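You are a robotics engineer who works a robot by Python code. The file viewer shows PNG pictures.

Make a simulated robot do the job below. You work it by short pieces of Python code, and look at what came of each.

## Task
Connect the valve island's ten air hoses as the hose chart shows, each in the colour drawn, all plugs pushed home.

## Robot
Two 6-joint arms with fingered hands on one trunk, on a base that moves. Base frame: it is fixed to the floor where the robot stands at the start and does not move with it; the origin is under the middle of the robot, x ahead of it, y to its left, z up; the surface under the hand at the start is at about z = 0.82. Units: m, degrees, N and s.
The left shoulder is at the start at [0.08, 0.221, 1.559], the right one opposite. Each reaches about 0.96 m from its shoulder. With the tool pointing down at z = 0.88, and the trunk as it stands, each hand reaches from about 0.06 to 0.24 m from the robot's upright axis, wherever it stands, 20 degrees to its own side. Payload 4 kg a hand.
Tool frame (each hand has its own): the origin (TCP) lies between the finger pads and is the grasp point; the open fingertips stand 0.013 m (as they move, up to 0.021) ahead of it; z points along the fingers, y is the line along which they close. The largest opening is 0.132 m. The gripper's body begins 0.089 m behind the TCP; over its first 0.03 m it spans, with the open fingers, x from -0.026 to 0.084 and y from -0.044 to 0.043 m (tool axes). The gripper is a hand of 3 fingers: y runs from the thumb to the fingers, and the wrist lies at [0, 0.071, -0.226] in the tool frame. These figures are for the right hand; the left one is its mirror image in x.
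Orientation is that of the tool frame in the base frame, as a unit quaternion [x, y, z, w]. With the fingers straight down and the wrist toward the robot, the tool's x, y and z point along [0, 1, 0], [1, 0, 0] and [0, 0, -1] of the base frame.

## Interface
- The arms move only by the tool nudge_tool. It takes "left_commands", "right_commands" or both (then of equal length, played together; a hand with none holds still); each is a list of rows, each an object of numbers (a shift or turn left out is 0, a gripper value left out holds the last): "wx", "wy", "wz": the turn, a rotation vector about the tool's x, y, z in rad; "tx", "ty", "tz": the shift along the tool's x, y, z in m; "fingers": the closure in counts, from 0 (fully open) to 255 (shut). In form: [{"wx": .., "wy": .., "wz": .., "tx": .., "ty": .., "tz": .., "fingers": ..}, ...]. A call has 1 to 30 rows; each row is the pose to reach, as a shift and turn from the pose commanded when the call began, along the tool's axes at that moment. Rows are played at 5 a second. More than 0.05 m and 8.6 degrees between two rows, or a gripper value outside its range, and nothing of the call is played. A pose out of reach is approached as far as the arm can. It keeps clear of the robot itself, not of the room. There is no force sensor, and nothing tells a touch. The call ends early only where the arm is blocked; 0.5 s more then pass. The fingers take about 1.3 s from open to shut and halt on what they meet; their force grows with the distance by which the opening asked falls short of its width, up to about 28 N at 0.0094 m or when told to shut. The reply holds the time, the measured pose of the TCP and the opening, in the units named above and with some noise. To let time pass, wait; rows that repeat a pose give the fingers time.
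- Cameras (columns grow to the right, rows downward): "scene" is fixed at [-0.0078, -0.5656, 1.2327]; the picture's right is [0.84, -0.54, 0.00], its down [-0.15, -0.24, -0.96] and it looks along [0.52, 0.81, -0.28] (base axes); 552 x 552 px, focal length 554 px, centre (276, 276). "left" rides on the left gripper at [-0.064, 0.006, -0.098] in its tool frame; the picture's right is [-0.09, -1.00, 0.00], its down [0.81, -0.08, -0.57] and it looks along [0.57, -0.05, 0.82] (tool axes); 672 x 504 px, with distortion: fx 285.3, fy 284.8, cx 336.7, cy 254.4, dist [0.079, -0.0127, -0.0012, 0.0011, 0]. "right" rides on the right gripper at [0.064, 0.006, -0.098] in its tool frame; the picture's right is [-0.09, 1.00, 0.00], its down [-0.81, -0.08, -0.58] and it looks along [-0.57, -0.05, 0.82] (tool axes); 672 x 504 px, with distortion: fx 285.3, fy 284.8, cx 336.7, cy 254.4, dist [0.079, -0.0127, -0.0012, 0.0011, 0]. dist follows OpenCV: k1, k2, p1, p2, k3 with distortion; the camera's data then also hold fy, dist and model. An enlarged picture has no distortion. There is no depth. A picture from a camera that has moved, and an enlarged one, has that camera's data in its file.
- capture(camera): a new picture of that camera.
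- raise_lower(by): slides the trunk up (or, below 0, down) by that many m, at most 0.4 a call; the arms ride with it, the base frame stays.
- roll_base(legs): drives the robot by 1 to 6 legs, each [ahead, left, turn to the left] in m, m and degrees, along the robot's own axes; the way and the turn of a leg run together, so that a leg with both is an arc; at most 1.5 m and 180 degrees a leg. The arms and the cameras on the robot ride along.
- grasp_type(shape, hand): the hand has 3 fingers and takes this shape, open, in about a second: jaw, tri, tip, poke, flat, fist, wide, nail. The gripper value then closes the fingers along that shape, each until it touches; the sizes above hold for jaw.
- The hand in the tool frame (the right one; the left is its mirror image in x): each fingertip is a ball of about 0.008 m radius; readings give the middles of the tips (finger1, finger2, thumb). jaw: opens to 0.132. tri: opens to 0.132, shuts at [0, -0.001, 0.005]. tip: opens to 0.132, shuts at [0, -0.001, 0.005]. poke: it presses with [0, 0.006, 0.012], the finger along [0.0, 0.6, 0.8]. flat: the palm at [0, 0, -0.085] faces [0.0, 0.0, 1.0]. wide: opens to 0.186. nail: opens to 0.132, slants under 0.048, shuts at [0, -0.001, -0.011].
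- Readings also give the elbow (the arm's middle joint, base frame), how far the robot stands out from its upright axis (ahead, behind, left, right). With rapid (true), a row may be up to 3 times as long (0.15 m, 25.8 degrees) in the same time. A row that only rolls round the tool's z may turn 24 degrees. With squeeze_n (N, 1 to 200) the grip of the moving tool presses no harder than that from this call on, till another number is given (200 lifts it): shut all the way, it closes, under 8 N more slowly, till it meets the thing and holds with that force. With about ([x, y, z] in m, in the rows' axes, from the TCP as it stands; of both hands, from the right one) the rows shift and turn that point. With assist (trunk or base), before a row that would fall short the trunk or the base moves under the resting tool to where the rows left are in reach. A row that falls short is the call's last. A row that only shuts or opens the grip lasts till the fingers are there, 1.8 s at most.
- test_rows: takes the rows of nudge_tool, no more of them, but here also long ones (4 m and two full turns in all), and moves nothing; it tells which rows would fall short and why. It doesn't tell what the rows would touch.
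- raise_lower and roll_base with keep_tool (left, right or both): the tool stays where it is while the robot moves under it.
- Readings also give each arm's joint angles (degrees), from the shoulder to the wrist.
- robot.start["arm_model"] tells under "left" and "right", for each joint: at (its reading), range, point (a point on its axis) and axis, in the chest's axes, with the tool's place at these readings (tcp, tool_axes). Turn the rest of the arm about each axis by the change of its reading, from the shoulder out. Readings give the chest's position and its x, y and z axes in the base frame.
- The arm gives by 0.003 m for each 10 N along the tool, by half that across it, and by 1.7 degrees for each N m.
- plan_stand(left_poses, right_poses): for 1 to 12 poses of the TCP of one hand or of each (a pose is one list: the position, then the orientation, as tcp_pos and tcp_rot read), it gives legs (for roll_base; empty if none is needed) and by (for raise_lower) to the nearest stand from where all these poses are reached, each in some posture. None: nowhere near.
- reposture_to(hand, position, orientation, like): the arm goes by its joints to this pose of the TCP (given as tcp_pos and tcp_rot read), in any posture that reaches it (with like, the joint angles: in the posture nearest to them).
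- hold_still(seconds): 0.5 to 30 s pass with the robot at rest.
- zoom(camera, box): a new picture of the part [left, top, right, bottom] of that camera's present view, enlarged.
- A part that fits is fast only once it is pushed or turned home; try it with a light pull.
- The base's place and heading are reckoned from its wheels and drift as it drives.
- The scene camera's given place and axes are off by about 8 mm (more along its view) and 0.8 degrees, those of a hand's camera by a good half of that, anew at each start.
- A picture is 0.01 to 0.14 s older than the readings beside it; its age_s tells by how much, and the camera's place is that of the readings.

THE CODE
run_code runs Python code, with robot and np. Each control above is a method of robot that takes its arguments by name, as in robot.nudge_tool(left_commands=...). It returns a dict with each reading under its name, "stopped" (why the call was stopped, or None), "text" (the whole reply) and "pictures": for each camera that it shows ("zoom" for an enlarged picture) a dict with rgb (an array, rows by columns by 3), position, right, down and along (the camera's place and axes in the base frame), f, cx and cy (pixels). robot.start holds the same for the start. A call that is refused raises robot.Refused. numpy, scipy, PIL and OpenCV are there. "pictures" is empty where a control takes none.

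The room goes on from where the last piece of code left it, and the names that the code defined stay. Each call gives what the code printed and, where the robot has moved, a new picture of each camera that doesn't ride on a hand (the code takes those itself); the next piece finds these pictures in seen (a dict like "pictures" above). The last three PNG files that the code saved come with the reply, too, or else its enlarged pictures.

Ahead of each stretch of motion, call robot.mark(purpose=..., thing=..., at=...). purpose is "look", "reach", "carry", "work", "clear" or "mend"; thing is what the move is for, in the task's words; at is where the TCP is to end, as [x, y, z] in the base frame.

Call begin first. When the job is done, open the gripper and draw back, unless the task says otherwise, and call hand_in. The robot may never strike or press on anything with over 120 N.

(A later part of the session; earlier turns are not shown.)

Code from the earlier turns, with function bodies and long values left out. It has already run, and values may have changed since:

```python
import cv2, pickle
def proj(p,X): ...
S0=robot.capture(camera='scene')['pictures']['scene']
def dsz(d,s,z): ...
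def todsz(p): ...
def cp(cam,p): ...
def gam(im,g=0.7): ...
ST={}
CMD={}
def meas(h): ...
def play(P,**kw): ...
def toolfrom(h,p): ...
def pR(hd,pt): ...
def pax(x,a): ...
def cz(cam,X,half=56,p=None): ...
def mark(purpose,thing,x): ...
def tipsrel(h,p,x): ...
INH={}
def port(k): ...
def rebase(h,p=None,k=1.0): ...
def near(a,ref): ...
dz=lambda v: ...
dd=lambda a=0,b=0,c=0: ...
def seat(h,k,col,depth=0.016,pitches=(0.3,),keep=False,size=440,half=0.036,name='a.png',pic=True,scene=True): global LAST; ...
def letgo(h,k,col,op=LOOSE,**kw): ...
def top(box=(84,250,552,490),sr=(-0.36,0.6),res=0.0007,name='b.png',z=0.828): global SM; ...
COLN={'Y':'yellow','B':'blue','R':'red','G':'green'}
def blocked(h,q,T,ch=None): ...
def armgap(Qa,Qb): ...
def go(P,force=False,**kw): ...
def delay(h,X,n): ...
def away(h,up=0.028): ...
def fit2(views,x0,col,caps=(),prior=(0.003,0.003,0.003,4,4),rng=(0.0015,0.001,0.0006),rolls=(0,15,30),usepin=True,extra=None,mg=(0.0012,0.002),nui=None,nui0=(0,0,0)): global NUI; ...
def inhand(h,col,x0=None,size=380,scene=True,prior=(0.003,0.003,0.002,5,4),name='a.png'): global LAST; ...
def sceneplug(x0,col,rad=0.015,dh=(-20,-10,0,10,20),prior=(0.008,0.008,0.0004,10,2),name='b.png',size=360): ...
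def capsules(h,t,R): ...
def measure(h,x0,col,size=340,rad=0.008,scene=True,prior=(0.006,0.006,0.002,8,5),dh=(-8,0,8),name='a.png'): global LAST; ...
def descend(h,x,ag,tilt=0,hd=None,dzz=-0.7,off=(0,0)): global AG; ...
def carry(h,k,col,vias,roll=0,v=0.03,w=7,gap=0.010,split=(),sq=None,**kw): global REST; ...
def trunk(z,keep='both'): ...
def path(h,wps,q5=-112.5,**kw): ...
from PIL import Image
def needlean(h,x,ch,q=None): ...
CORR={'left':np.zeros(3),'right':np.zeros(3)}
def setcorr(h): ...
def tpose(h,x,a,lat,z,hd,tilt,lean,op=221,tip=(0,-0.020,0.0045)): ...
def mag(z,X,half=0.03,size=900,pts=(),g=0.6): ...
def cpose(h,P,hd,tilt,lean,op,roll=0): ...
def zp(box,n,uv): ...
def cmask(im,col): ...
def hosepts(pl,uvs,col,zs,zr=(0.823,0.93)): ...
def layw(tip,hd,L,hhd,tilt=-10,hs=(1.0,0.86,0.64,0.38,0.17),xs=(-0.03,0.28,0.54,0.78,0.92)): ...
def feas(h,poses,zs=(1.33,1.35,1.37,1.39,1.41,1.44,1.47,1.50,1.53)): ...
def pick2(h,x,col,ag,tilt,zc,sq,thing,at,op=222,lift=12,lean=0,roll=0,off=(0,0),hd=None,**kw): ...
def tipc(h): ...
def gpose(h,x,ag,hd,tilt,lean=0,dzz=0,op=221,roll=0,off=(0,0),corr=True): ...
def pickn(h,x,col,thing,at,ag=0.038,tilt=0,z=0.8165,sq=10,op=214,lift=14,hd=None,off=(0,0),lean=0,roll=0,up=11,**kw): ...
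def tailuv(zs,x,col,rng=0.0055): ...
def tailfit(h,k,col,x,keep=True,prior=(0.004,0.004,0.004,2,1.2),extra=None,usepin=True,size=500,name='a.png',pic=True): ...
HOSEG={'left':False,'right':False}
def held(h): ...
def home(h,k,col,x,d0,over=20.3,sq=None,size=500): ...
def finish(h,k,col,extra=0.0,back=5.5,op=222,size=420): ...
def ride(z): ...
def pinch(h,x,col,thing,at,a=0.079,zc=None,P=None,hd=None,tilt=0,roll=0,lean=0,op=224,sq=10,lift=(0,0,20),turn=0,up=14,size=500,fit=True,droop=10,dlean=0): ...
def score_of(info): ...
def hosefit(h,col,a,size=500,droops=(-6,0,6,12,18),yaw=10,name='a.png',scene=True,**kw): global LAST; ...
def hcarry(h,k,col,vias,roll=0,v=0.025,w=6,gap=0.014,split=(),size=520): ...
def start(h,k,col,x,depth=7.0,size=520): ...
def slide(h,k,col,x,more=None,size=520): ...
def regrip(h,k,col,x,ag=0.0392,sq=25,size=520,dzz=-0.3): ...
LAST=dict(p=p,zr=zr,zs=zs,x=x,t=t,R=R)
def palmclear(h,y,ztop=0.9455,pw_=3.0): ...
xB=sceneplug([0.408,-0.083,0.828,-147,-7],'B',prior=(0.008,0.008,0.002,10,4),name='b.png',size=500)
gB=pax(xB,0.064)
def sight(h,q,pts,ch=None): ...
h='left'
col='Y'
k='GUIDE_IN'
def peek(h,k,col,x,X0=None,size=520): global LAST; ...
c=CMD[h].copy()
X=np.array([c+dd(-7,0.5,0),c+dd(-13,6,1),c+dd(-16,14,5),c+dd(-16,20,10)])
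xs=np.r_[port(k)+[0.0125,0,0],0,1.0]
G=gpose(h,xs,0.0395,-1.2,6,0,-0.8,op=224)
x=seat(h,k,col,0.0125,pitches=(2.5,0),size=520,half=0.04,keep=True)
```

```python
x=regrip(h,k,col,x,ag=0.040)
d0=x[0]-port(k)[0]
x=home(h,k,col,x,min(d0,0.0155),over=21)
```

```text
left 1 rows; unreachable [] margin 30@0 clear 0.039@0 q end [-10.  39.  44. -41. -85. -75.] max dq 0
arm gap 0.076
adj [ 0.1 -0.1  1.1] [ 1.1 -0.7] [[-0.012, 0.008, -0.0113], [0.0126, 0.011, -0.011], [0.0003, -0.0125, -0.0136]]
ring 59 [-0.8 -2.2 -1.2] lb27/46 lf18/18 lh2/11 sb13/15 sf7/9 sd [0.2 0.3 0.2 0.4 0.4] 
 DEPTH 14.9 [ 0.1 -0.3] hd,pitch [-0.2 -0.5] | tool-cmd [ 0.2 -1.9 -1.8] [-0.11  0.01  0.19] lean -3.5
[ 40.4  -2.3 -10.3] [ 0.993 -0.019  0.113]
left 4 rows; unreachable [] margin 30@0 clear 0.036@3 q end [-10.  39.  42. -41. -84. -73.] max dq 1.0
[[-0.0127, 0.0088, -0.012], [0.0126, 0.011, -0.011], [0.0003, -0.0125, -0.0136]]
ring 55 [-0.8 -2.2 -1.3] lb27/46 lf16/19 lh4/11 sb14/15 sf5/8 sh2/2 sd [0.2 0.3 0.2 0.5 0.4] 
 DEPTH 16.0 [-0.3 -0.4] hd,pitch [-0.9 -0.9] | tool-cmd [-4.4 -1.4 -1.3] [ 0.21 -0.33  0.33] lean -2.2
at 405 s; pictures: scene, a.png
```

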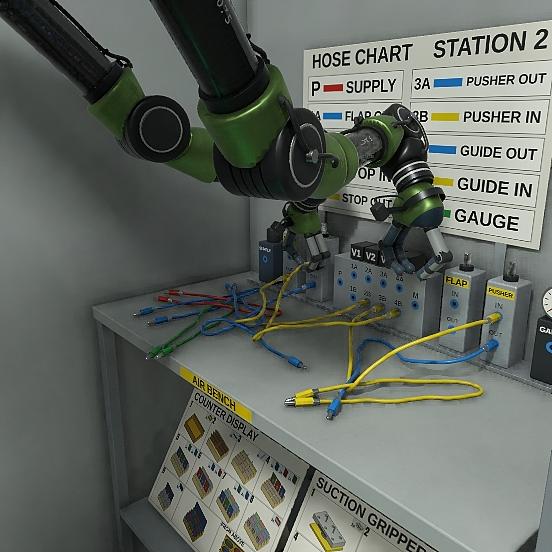

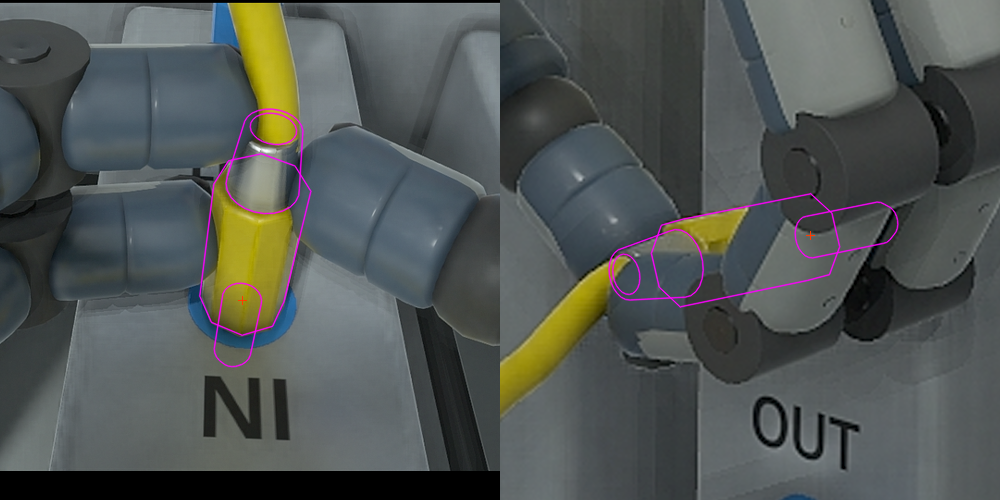

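```python
x=finish(h,k,col,extra=0.8,back=7.0,size=520)
```

```text
ring 56 [-0.4 -1.6 -0.7] lb26/47 lf18/19 lh3/11 sb13/15 sf2/8 sh2/2 sd [0.2 0.3 0.3 0.5 0.4] 
 DEPTH 16.1 [-0.3 -0.4] hd,pitch [-0.8 -1.1] | tool-cmd [ 1.5 -1.5 -1.5] [ 0.23 -0.17  0.24] lean -4.1
after pull 16.1
ring 61 [-1.4 -2.3 -2.1] lb51/71 lf24/24 lh9/11 sb14/22 sf11/12 sh9/9 sd [0.2 0.2 0.2 0.3 0.4] 
 DEPTH 16.2 [ 0.3 -0.4] hd,pitch [ 0.5 -0.4] | tool-cmd [-1.8 -1.5 -0.1] [ 0.27 -0.2   0.25] lean -3.7
at 408 s; pictures: scene, a.png
```

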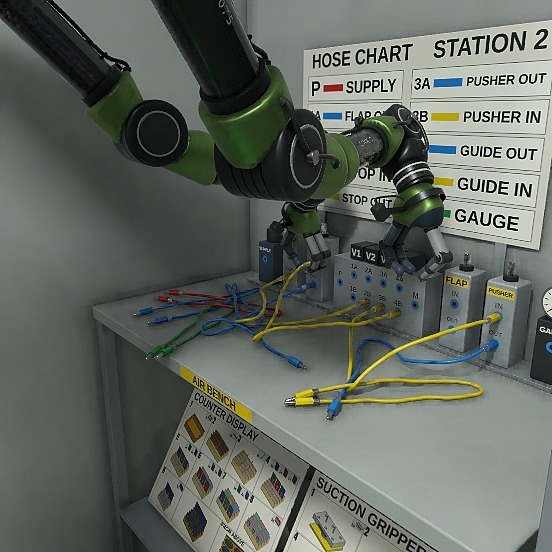

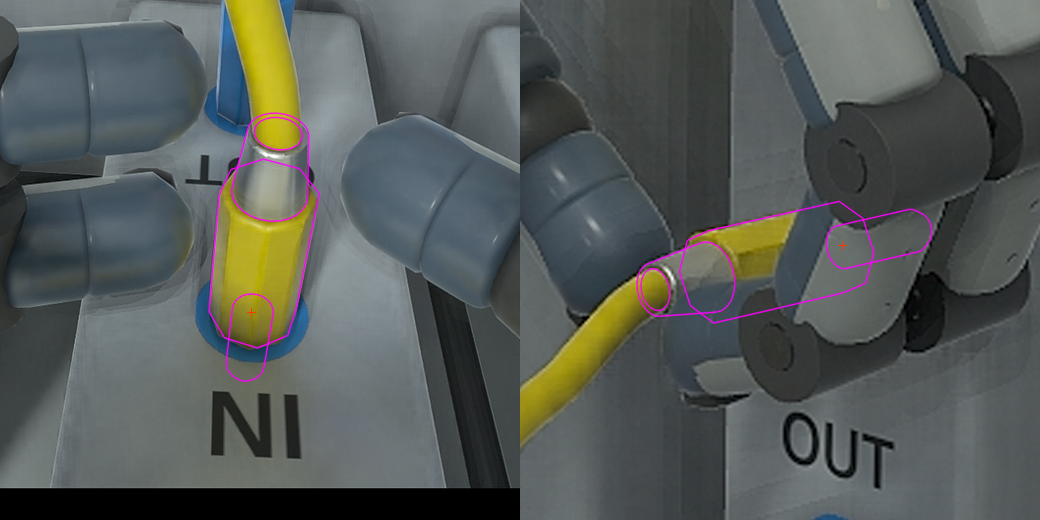

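```python
def slide(h,k,col,x,size=520):
    t,R=LAST['t'],LAST['R']; CORR[h]=CMD[h][:3]-todsz(t); cen=todsz(t+R@tipc(h))
    xs=np.r_[port(k)+[0.005,0,0],0,1.5]; a0=xs[0]-cen[0]; c=CMD[h].copy(); e=(cen-pax(xs,a0))*1000; roll=c[5]
    A=[a0-0.001]+list(np.linspace(a0-0.005,0.0395,max(3,int((a0-0.0445)/0.010)+2))); X=[]
    for i,a_ in enumerate(A):
        f=np.clip((a_-0.048)/(a0-0.048),0,1)**1.3; op=240 if i==0 else 234 if a_>0.064 else 229 if a_>0.056 else 225
        X.append(gpose(h,xs,a_,c[3]*f,c[4]*f+(1-f)*8.0,0,e[2]*f-(1-f)*1.8,op=op,off=(0,e[1]*f),roll=roll))
    X=np.array(X); mark('reach',COLN[col]+' hose plug',X[-1]); go({h:X}); print(ST[h+'_fingertips']); HOSEG[h]=False
    x=seat(h,k,col,0.005,pitches=(5,1.5,-2.5),size=size,half=0.04,keep=True); CORR[h]=CMD[h][:3]-todsz(LAST['t'])
    print('tips',tipsrel(h,dict(LAST['p'],position=LAST['p']['position']+LAST['t']-toolfrom(h,LAST['p'])[0]),x).round(1).tolist()); return x
a1=away('left',0.028); a1[0]-=0.006
XL=path('left',[a1,[0.63,0.33,1.0,10,0,0,208,0],[0.59,0.43,1.06,30,0,0,208,0]])
yr=np.r_[gB[:2],0.872,-152,0,0,208,0]; mark('reach','blue hose',yr)
XR=path('right',[[0.54,-0.06,0.96,-90,0,0,208,0],yr]); print(XR[-1],XL[-1])
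go({'left':XL,'right':XR})
h='right'; col='B'; k='3A'; x=measure(h,xB,'B',size=520); setcorr(h)
Image.fromarray(gam(LAST['p']['rgb'],0.8)).save('b.png')
```

```text
[   0.4634   -0.0529    0.872  -152.        0.        0.      208.        4.2174] [  0.59     0.43     1.06    30.       0.       0.     208.      23.0201]
left 8 rows; unreachable [] margin 2@7 clear 0.055@0 q end [   7.   15.  108.  -37. -113.  -77.] max dq 13.0
right 23 rows; unreachable [] margin 2@5 clear 0.078@0 q end [  -1.    0.   95.   37. -108.   70.] max dq 8.0
arm gap 0.07
rp17/26 rb38/77 rf13/19 rh7/10 sp35/45 sb75/77 sd [0.5 0.5 0.4 0.2 0.4] shift [ 0.7 -0.4 -0.3] 
 plug [   0.4093   -0.0803    0.8262 -152.6066   -5.4438   48.5665] centre z 0.8289
corr [ 0.1 -0.9 -1.2] meas-vis [ 0.6 -0.5 -1.1]
at 413 s; pictures: scene, a.png, b.png
```

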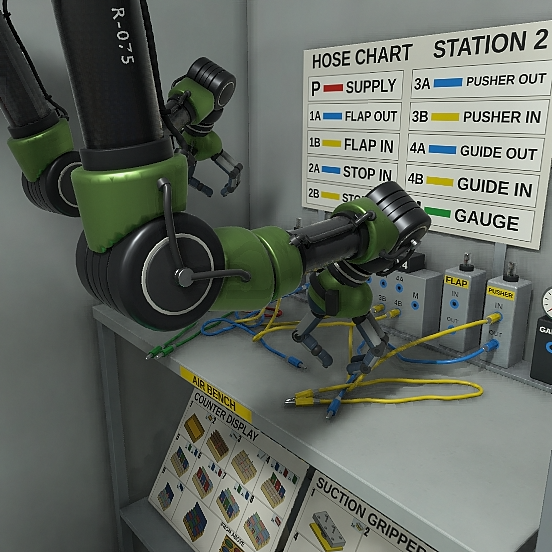

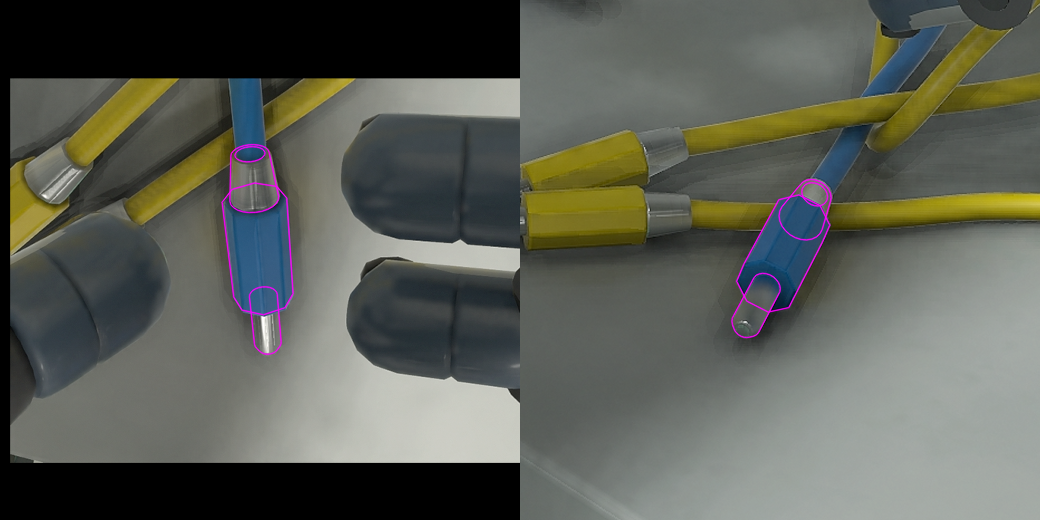

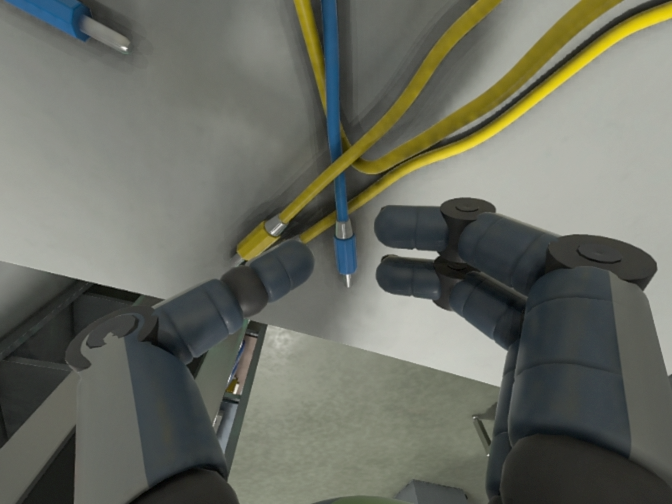

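```python
def planview(p,x,z,ar=(-0.01,0.15),yr=0.06,res=0.0002,g=0.7):
    u=np.array([np.cos(np.radians(x[3])),np.sin(np.radians(x[3])),0]); n=np.array([-u[1],u[0],0])
    A=np.arange(ar[1],ar[0],-res); Y=np.arange(-yr,yr,res); P=np.r_[x[:2],z]-A[:,None,None]*u+Y[None,:,None]*n
    O=dsz(0,0,0); M=np.array([dsz(1,0,0)-O,dsz(0,1,0)-O,dsz(0,0,1)-O]); uv=proj(p,(O+P.reshape(-1,3)@M)).reshape(len(A),len(Y),2).astype('f4')
    im=gam(cv2.remap(p['rgb'],uv[...,0],uv[...,1],cv2.INTER_CUBIC),g).copy()
    for a_ in np.arange(0,ar[1],0.02):
        r=int((ar[1]-a_)/res); cv2.putText(im,'%d'%round(a_*1000),(2,r),0,0.45,(255,255,255))
        for y_ in np.arange(-0.04,0.041,0.02): cv2.drawMarker(im,(int((y_+yr)/res),r),(255,0,255),0,7)
    return im
pl=cp(h,LAST['p']); Image.fromarray(np.hstack([planview(pl,x,0.825),planview(pl,x,0.833)])).save('a.png')
zs=cz('scene',dsz(0.48,-0.04,0.835),half=46,p=S0)
hosepts(pl,[(341,200),(338,175),(335,140),(333,110)],'B',zs); hosepts(pl,[(320,185),(300,203),(375,133),(368,168),(400,152),(375,188),(320,228)],'Y',zs);
```

```text
(np.int64(341), np.int64(200)) [([0.4642, -0.0513, 0.831], 'dia 6.0')]
(np.int64(340), np.int64(180)) [([0.4738, -0.0468, 0.83], 'dia 4.5')]
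(np.int64(334), np.int64(140)) [([0.4901, -0.0371, 0.826], 'dia 5.7')]
(np.int64(333), np.int64(110)) [([0.5025, -0.0316, 0.8315], 'dia 6.1')]
(np.int64(319), np.int64(184)) [([0.4695, -0.0368, 0.8355], 'dia 6.7')]
(np.int64(300), np.int64(202)) [([0.4565, -0.0308, 0.8345], 'dia 6.9')]
(np.int64(375), np.int64(133)) [([0.5012, -0.0529, 0.8355], 'dia 6.2'), ([0.5017, -0.0517, 0.8415], 'dia 5.9')]
(np.int64(368), np.int64(167)) [([0.4872, -0.0554, 0.8405], 'dia 6.3')]
(np.int64(399), np.int64(157)) [([0.4969, -0.0658, 0.8445], 'dia 8.8'), ([0.4982, -0.0626, 0.855], 'dia 8.1')]
(np.int64(375), np.int64(188)) [([0.4752, -0.0675, 0.824], 'dia 6.5'), ([0.4804, -0.0616, 0.8455], 'dia 5.6')]
(np.int64(319), np.int64(227)) [([0.4425, -0.0464, 0.826], 'dia 6.8'), ([0.4503, -0.044, 0.843], 'dia 6.0')]
at 413 s; pictures: a.png
```

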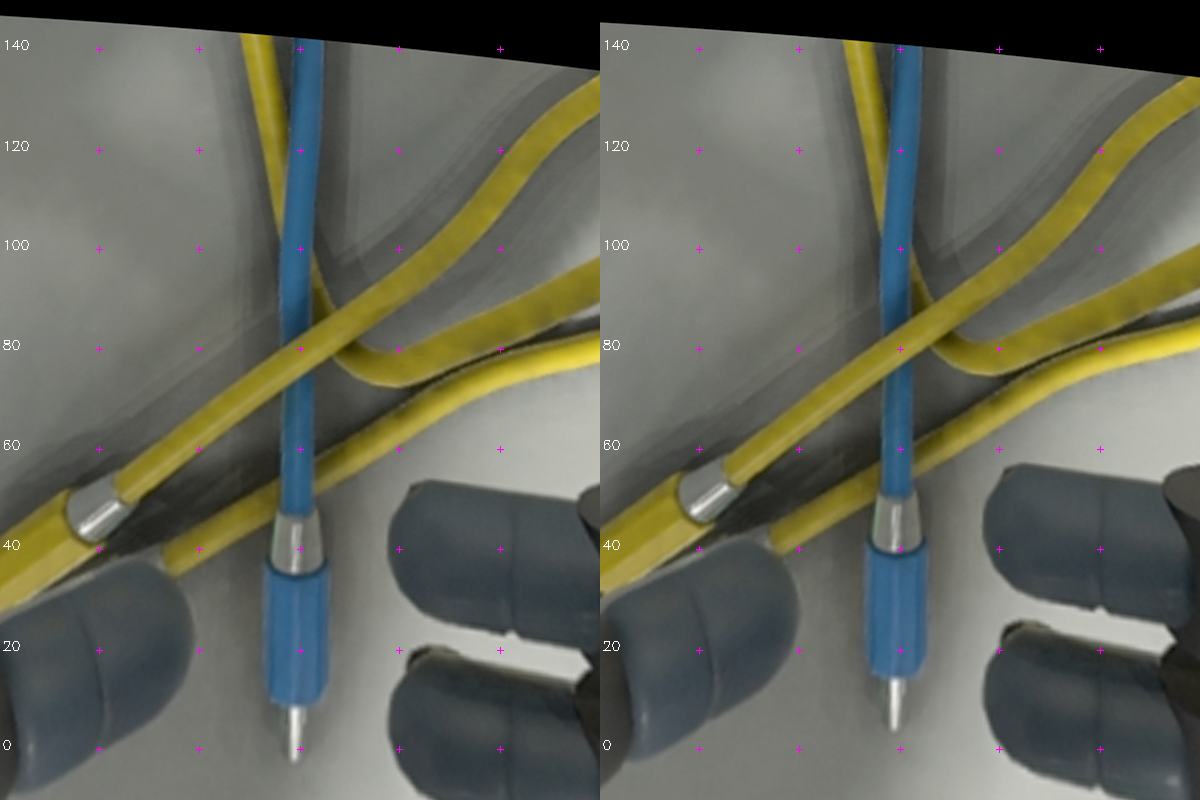

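```python
hd=near(x[3],CMD[h][3]); G=gpose(h,x,0.0400,hd,-3,0,0,op=217,off=(0,0)); G[2]=0.8168
F=gpose(h,x,0.029,hd,-3,0,0,op=215); F[2]=0.8188; U=gpose(h,x,0.027,hd,-3,0,0,op=208); U[2]=0.832
X=path(h,[U,F],v=0.016,w=6,auto=False); M=0.5*(F+G); M[2]=0.8178; G2=G.copy(); G2[6]=255
mark('reach','blue hose plug',G); go({h:np.vstack([X,M,G])})
p=robot.capture(camera=h)['pictures'][h]; x=measure(h,x,'B',size=520,rad=0.006); print(((todsz(meas(h)[0])-G[:3])*1000).round(1)); print(tipsrel(h,p,x).round(1))
```

```text
right 8 rows; unreachable [] margin 7@0 clear 0.082@7 q end [   1.   -0.   86.   37. -103.   63.] max dq 2.0
rp21/21 rb21/73 rf18/21 rh10/11 sp34/44 sb54/77 sd [0.5 0.5 0.4 0.2 0.3] shift [1.3 0.3 0.7] 
 plug [   0.4088   -0.0795    0.8263 -153.0692   -5.085     4.2832] centre z 0.8288
[-1.4  1.2  0.8]
[[ 50.5  19.5  -1.8]
 [ 26.2  19.9  -0.4]
 [ 37.  -17.    0.5]]
at 415 s; pictures: scene, a.png
```

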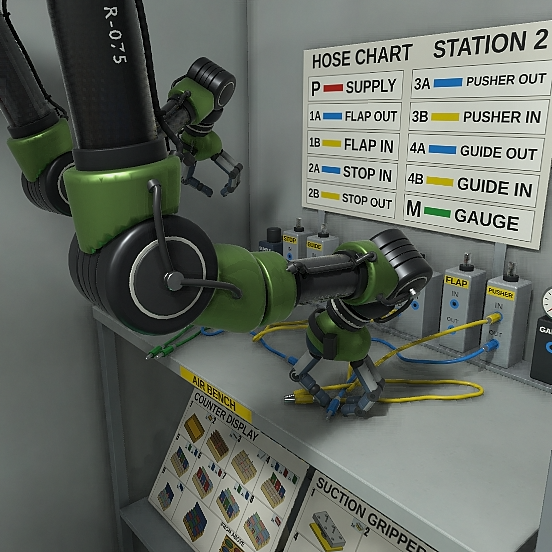

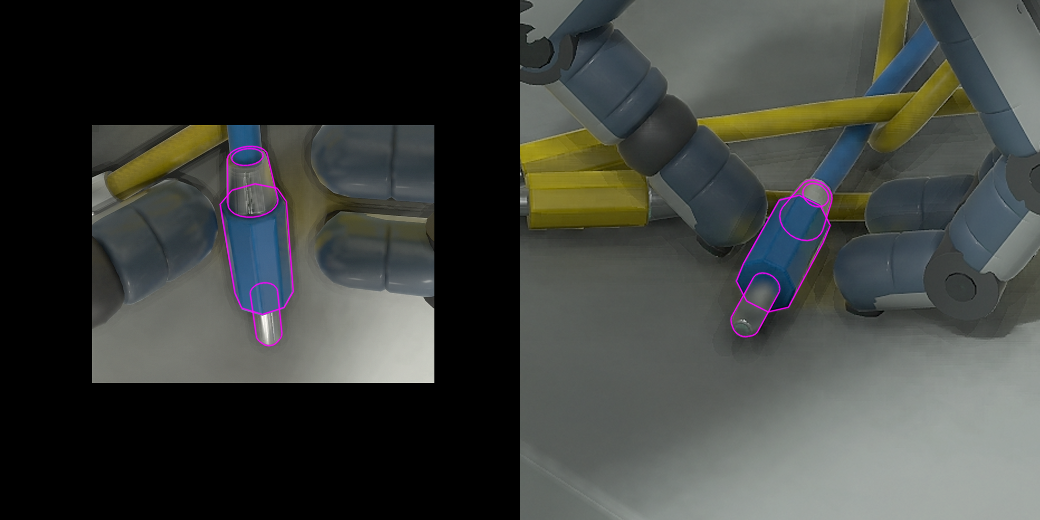

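```python
u=np.array([np.cos(np.radians(x[3])),np.sin(np.radians(x[3])),0]); n=np.array([-u[1],u[0],0])
G=CMD[h].copy(); G[:3]+=-0.0016*u-0.001*n+[0,0,-0.0008]; G2=G.copy(); G2[6]=255
go({h:np.array([G,G2])},squeeze_n=10); HOSEG[h]=False; print(ST[h+'_fingertips'])
mark('carry','blue hose plug to 3A',port(k)-[0.04,0,0.012]); c=CMD[h].copy(); uu=u*1000
play({h:np.array([c+dz(2),c+dd(*(uu*0.003+[0,0,7])),c+dd(*(uu*0.008+[0,0,14]))])}); print(ST[h+'_fingertips']); assert held(h)
x0=np.array(x[:5]); x0[:3]+=u*0.008+[0,0,0.013]; x=inhand(h,col,x0,size=520)
```

```text
right 2 rows; unreachable [] margin 12@0 clear 0.081@0 q end [   1.   -0.   86.   37. -103.   63.] max dq 0.0
[[0.0112, 0.0107, -0.0108], [-0.0123, 0.0133, -0.0102], [-0.0002, -0.0133, -0.0134]]
[[0.0112, 0.0107, -0.0108], [-0.0123, 0.0133, -0.0102], [0.0003, -0.0119, -0.0131]]
rp19/21 rb19/49 rf10/16 rh8/8 sp30/44 sb60/62 sd [0.4 0.4 0.4 0.2 0.4] shift [-0.  -0.3  0.5]
in hand: tip [-40.7  -1.1 -11. ] dir [-0.998 -0.042  0.036]
tips [[52.3, 9.6, -2.1], [28.9, 13.2, -1.8], [40.5, -12.5, 0.7]] roll -1.0
at 418 s; pictures: scene, a.png
```

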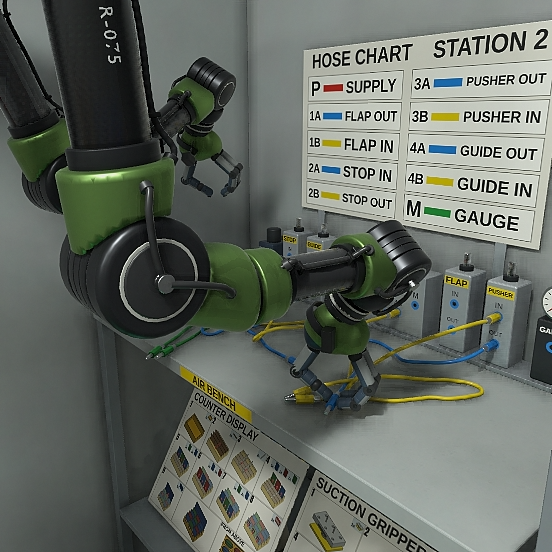

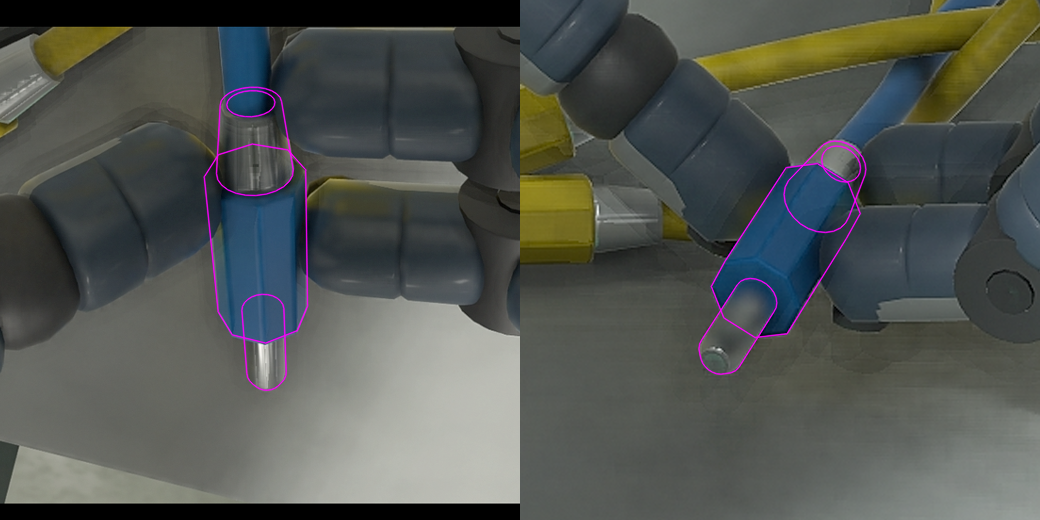

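```python
rebase(h,LAST['p'])
X=path(h,[[0.43,-0.04,0.87,-135,0,0,255,0],[0.45,0.02,0.93,-90,0,0,255,0],[0.53,0.07,1.0,-35,0,0,255,0],[0.60,0.088,1.025,-8,0,0,255,0]],v=0.025,w=7)
print(X[:,7].round(0)); n_=len(X)//2
go({h:X[:n_]},squeeze_n=18); print(ST[h+'_fingertips']); assert held(h)
go({h:X[n_:]}); print(ST[h+'_fingertips']); assert held(h)
ride(1.36); print(ST[h+'_fingertips'])
top(sr=(-0.36,0.6),name='b.png'); Image.fromarray(gam(robot.capture(camera=h)['pictures'][h]['rgb'],0.8)).save('a.png')
```

```text
[ 0.  2.  6. 11. 14. 18. 21. 24. 27. 30. 33. 36. 38. 41. 43. 44. 46. 46. 46. 44. 42. 38. 34. 31. 30.]
right 12 rows; unreachable [] margin 2@2 clear 0.102@0 q end [ -29.   -7.  114.   -2. -112.   23.] max dq 5.0
[[0.0112, 0.0107, -0.0108], [-0.0127, 0.012, -0.0109], [0.001, -0.011, -0.0136]]
right 13 rows; unreachable [] margin 2@3 clear 0.177@0 q end [ -35.   19.   92.  -48. -111.  -55.] max dq 8.0
[[0.0112, 0.0107, -0.0108], [-0.0127, 0.012, -0.0109], [0.001, -0.011, -0.0136]]
trunk 1.3589 [array([-3.2,  0.8,  2.5]), array([ 1.1,  1. , -0.3])]
[[0.0112, 0.0107, -0.0108], [-0.0127, 0.012, -0.0109], [0.001, -0.011, -0.0136]]
at 427 s; pictures: scene, b.png, a.png
```

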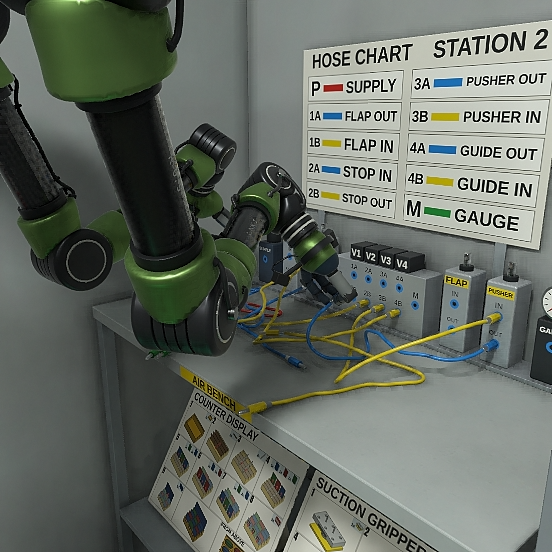

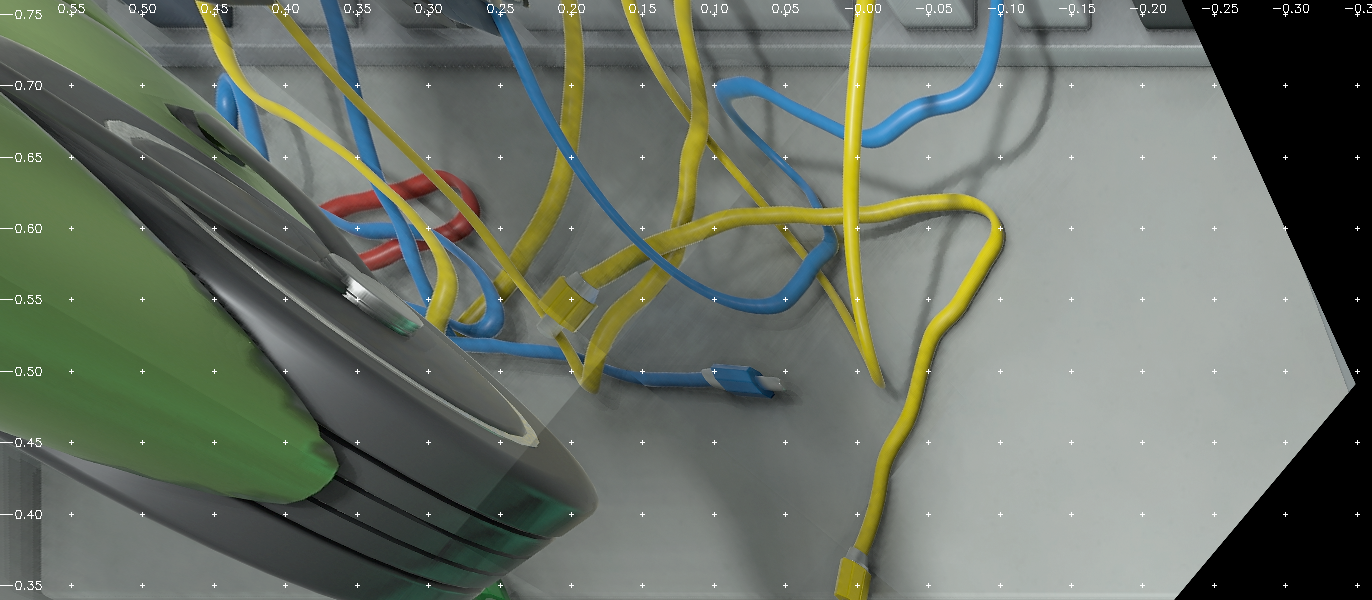

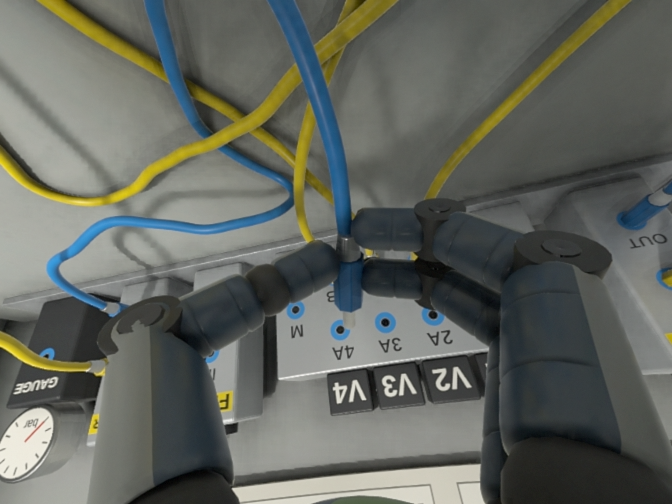

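```python
LAST['p']=robot.capture(camera=h)['pictures'][h]
x=carry(h,k,col,[],v=0.02,w=6,size=520)
x=tailfit(h,k,col,x,name='b.png')
```

```text
right 7 rows; unreachable [] margin 3@2 clear 0.053@6 q end [ -26.   47.   48.  -39. -108.  -73.] max dq 9.0
[[0.0112, 0.0107, -0.0108], [-0.0127, 0.012, -0.0109], [0.001, -0.011, -0.0136]]
ring 90 [-0.3 -0.7 -0.5] rp15/21 rb34/48 rf13/14 rh5/7 sb6/11 sf5/5 sh5/10 sd [0.2 0.2 0.3 0.3 0.4] 
 tip-port [-12.3  -1.7  -1.7] hd,pitch,roll [-0.9  1.7 31.5] | vs model [ 0.5  0.   0.2 -0.8  1.7] | tool-cmd [-2.9 -1.7 -1.2] [-0.06 -0.38 -0.14] lean -3.1
tail [0.7 1. ] 0.85 rp15/21 rb39/47 rf13/13 rh4/5 sd [0.3 0.2 0.4 0.3 0.4] 
 TIP-port [-11.4  -1.7  -2.3] hd,pitch,roll [-1.   2.4 34.5] in hand [-42.1  -1.2 -10.4]
at 429 s; pictures: scene, a.png, b.png
```

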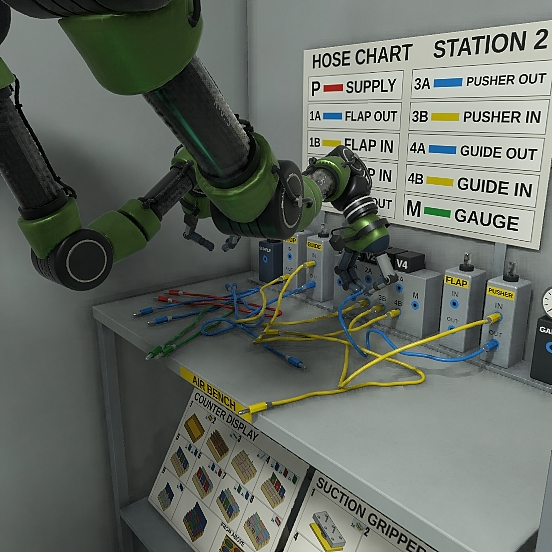

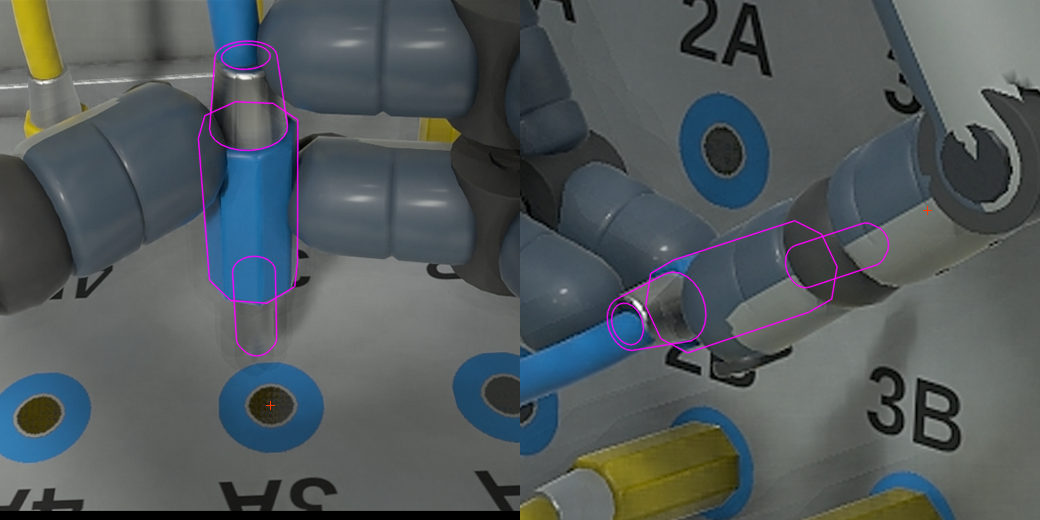

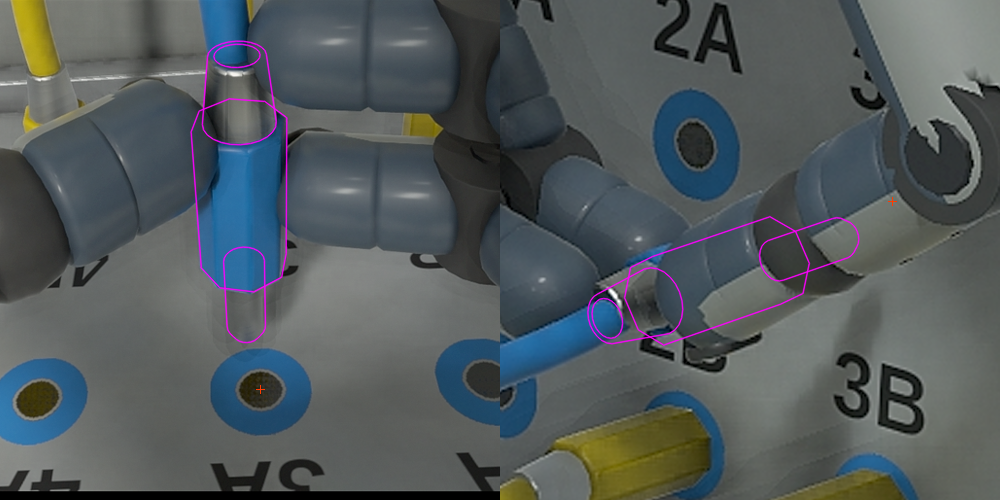

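```python
x=np.r_[port(k)+[-0.0121,-0.0017,-0.0017],-0.9,1.8,31]
t,R=LAST['t'],LAST['R']; INH[h]=(R.T@(dsz(*x[:3])-t),R.T@pR(x[3],x[4])[:,0])
x=start(h,k,col,x,depth=5.0); print(CMD[h])
```

```text
right 5 rows; unreachable [] margin 8@0 clear 0.033@4 q end [ -26.   52.   40.  -38. -104.  -73.] max dq 2.0
[[0.0112, 0.0107, -0.0108], [-0.0127, 0.012, -0.0109], [0.001, -0.011, -0.0136]]
ring 70 [-0.6 -0.  -0.7] rb30/47 rf13/14 rh6/7 sb6/10 sf5/6 sh5/10 sd [0.2 0.3 0.4 0.4 0.5] 
 tip-port [ 5.   0.5 -0.4] hd,pitch,roll [ 0.1 -0.5 30.1] | vs model [-0.7 -0.2 -0.8  0.2 -1.6] | tool-cmd [-2.1 -0.9 -1. ] [-0.17 -0.03 -0.29] lean -2.7
[  0.7      0.0954   0.9043   3.3204   1.4798   0.     255.       0.    ]
at 431 s; pictures: scene, a.png
```

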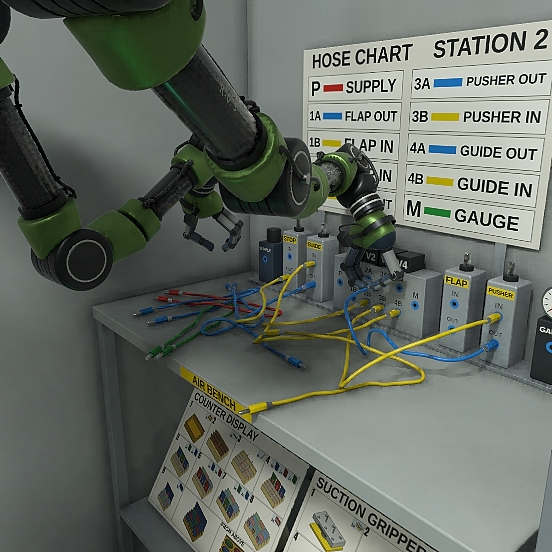

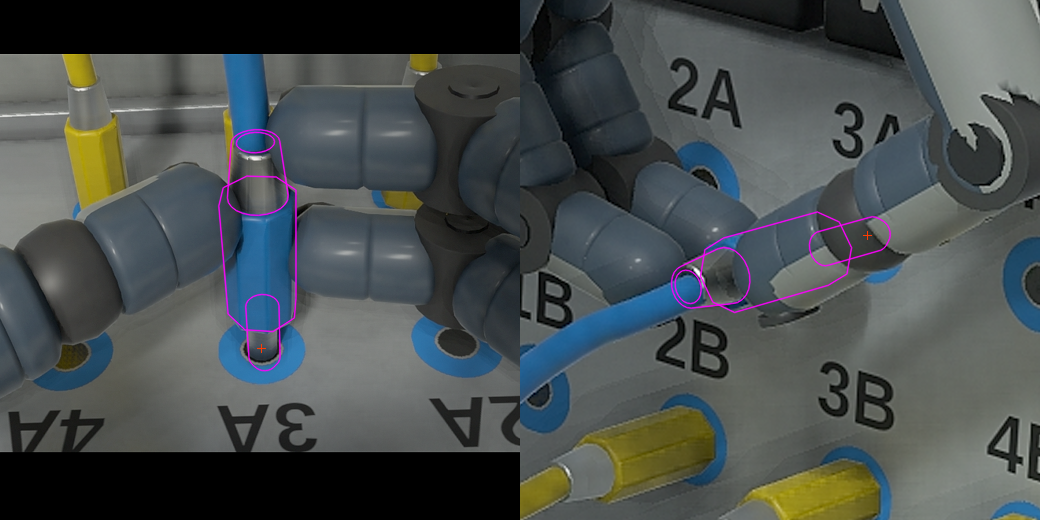

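```python
x[1]=port(k)[1]+0.0003; x[2]=port(k)[2]-0.0002; x[4]=0.3
x=home(h,k,col,x,0.005,over=21,sq=25)
```

```text
right 7 rows; unreachable [] margin 11@0 clear 0.017@6 q end [-25.  58.  28. -38. -99. -69.] max dq 2.0
[[0.0112, 0.0107, -0.0108], [-0.0118, 0.0122, -0.01], [0.0004, -0.01, -0.0157]]
ring 62 [-1.3 -1.4 -1.3] rb15/22 rf12/13 rh6/7 sb6/9 sf4/5 sh6/10 sd [0.2 0.3 0.4 0.5 0.6] 
 DEPTH 16.4 [0.1 0. ] hd,pitch [0.3 0.4] | tool-cmd [-6.  -1.4 -1.3] [ 0.12 -0.21 -0.3 ] lean -1.4
at 433 s; pictures: scene, a.png
```

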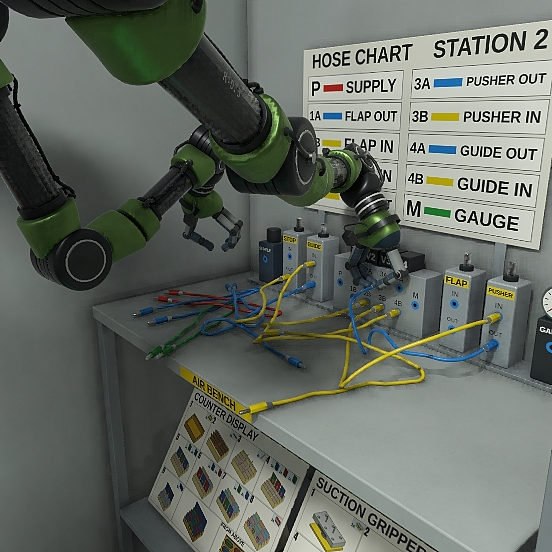

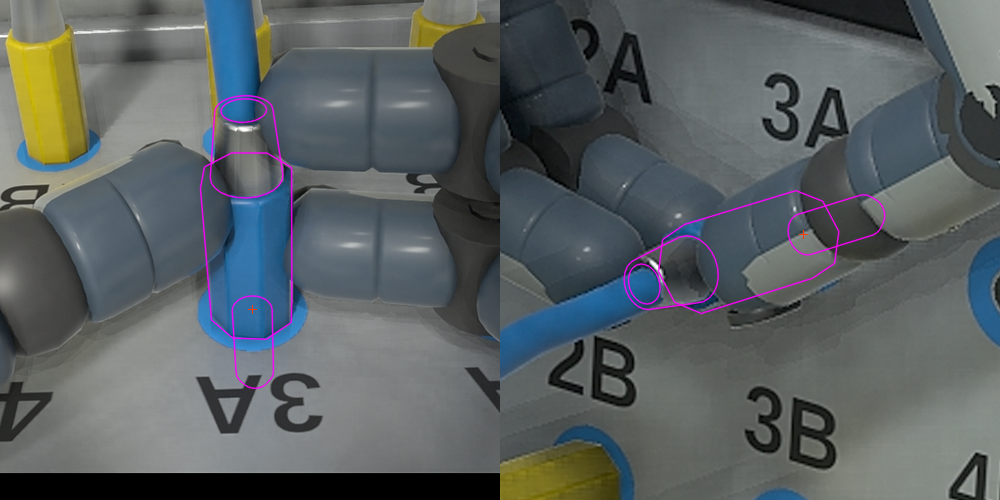

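```python
x=finish(h,k,col,back=6.8,size=480)
z1=cz('scene',dsz(0.55,0.17,0.84),half=46,p=S0); Image.fromarray(gam(z1['rgb'],0.7)).resize((1104,1104),Image.BICUBIC).save('c.png')
top(sr=(-0.36,0.6),name='b.png')
```

```text
ring 65 [-1.6 -0.5 -1.6] rb14/16 rf9/12 rh6/7 sb3/8 sf3/3 sh11/11 sd [0.2 0.3 0.4 0.5 0.5] 
 DEPTH 16.5 [0.2 0. ] hd,pitch [0.6 0.4] | tool-cmd [ 0.2 -1.4 -1.4] [ 0.01  0.05 -0.28] lean -3.5
after pull 16.5
ring 64 [-2.3 -1.1 -2.2] rb43/52 rf20/21 rh6/10 sb17/27 sf23/24 sh4/10 sd [0.2 0.3 0.3 0.4 0.5] 
 DEPTH 16.3 [ 0.4 -0.1] hd,pitch [0.3 0.1] | tool-cmd [-2.  -2.1 -0.7] [ 0.01 -0.07 -0.24] lean -3.2
at 436 s; pictures: scene, a.png, c.png, b.png
```

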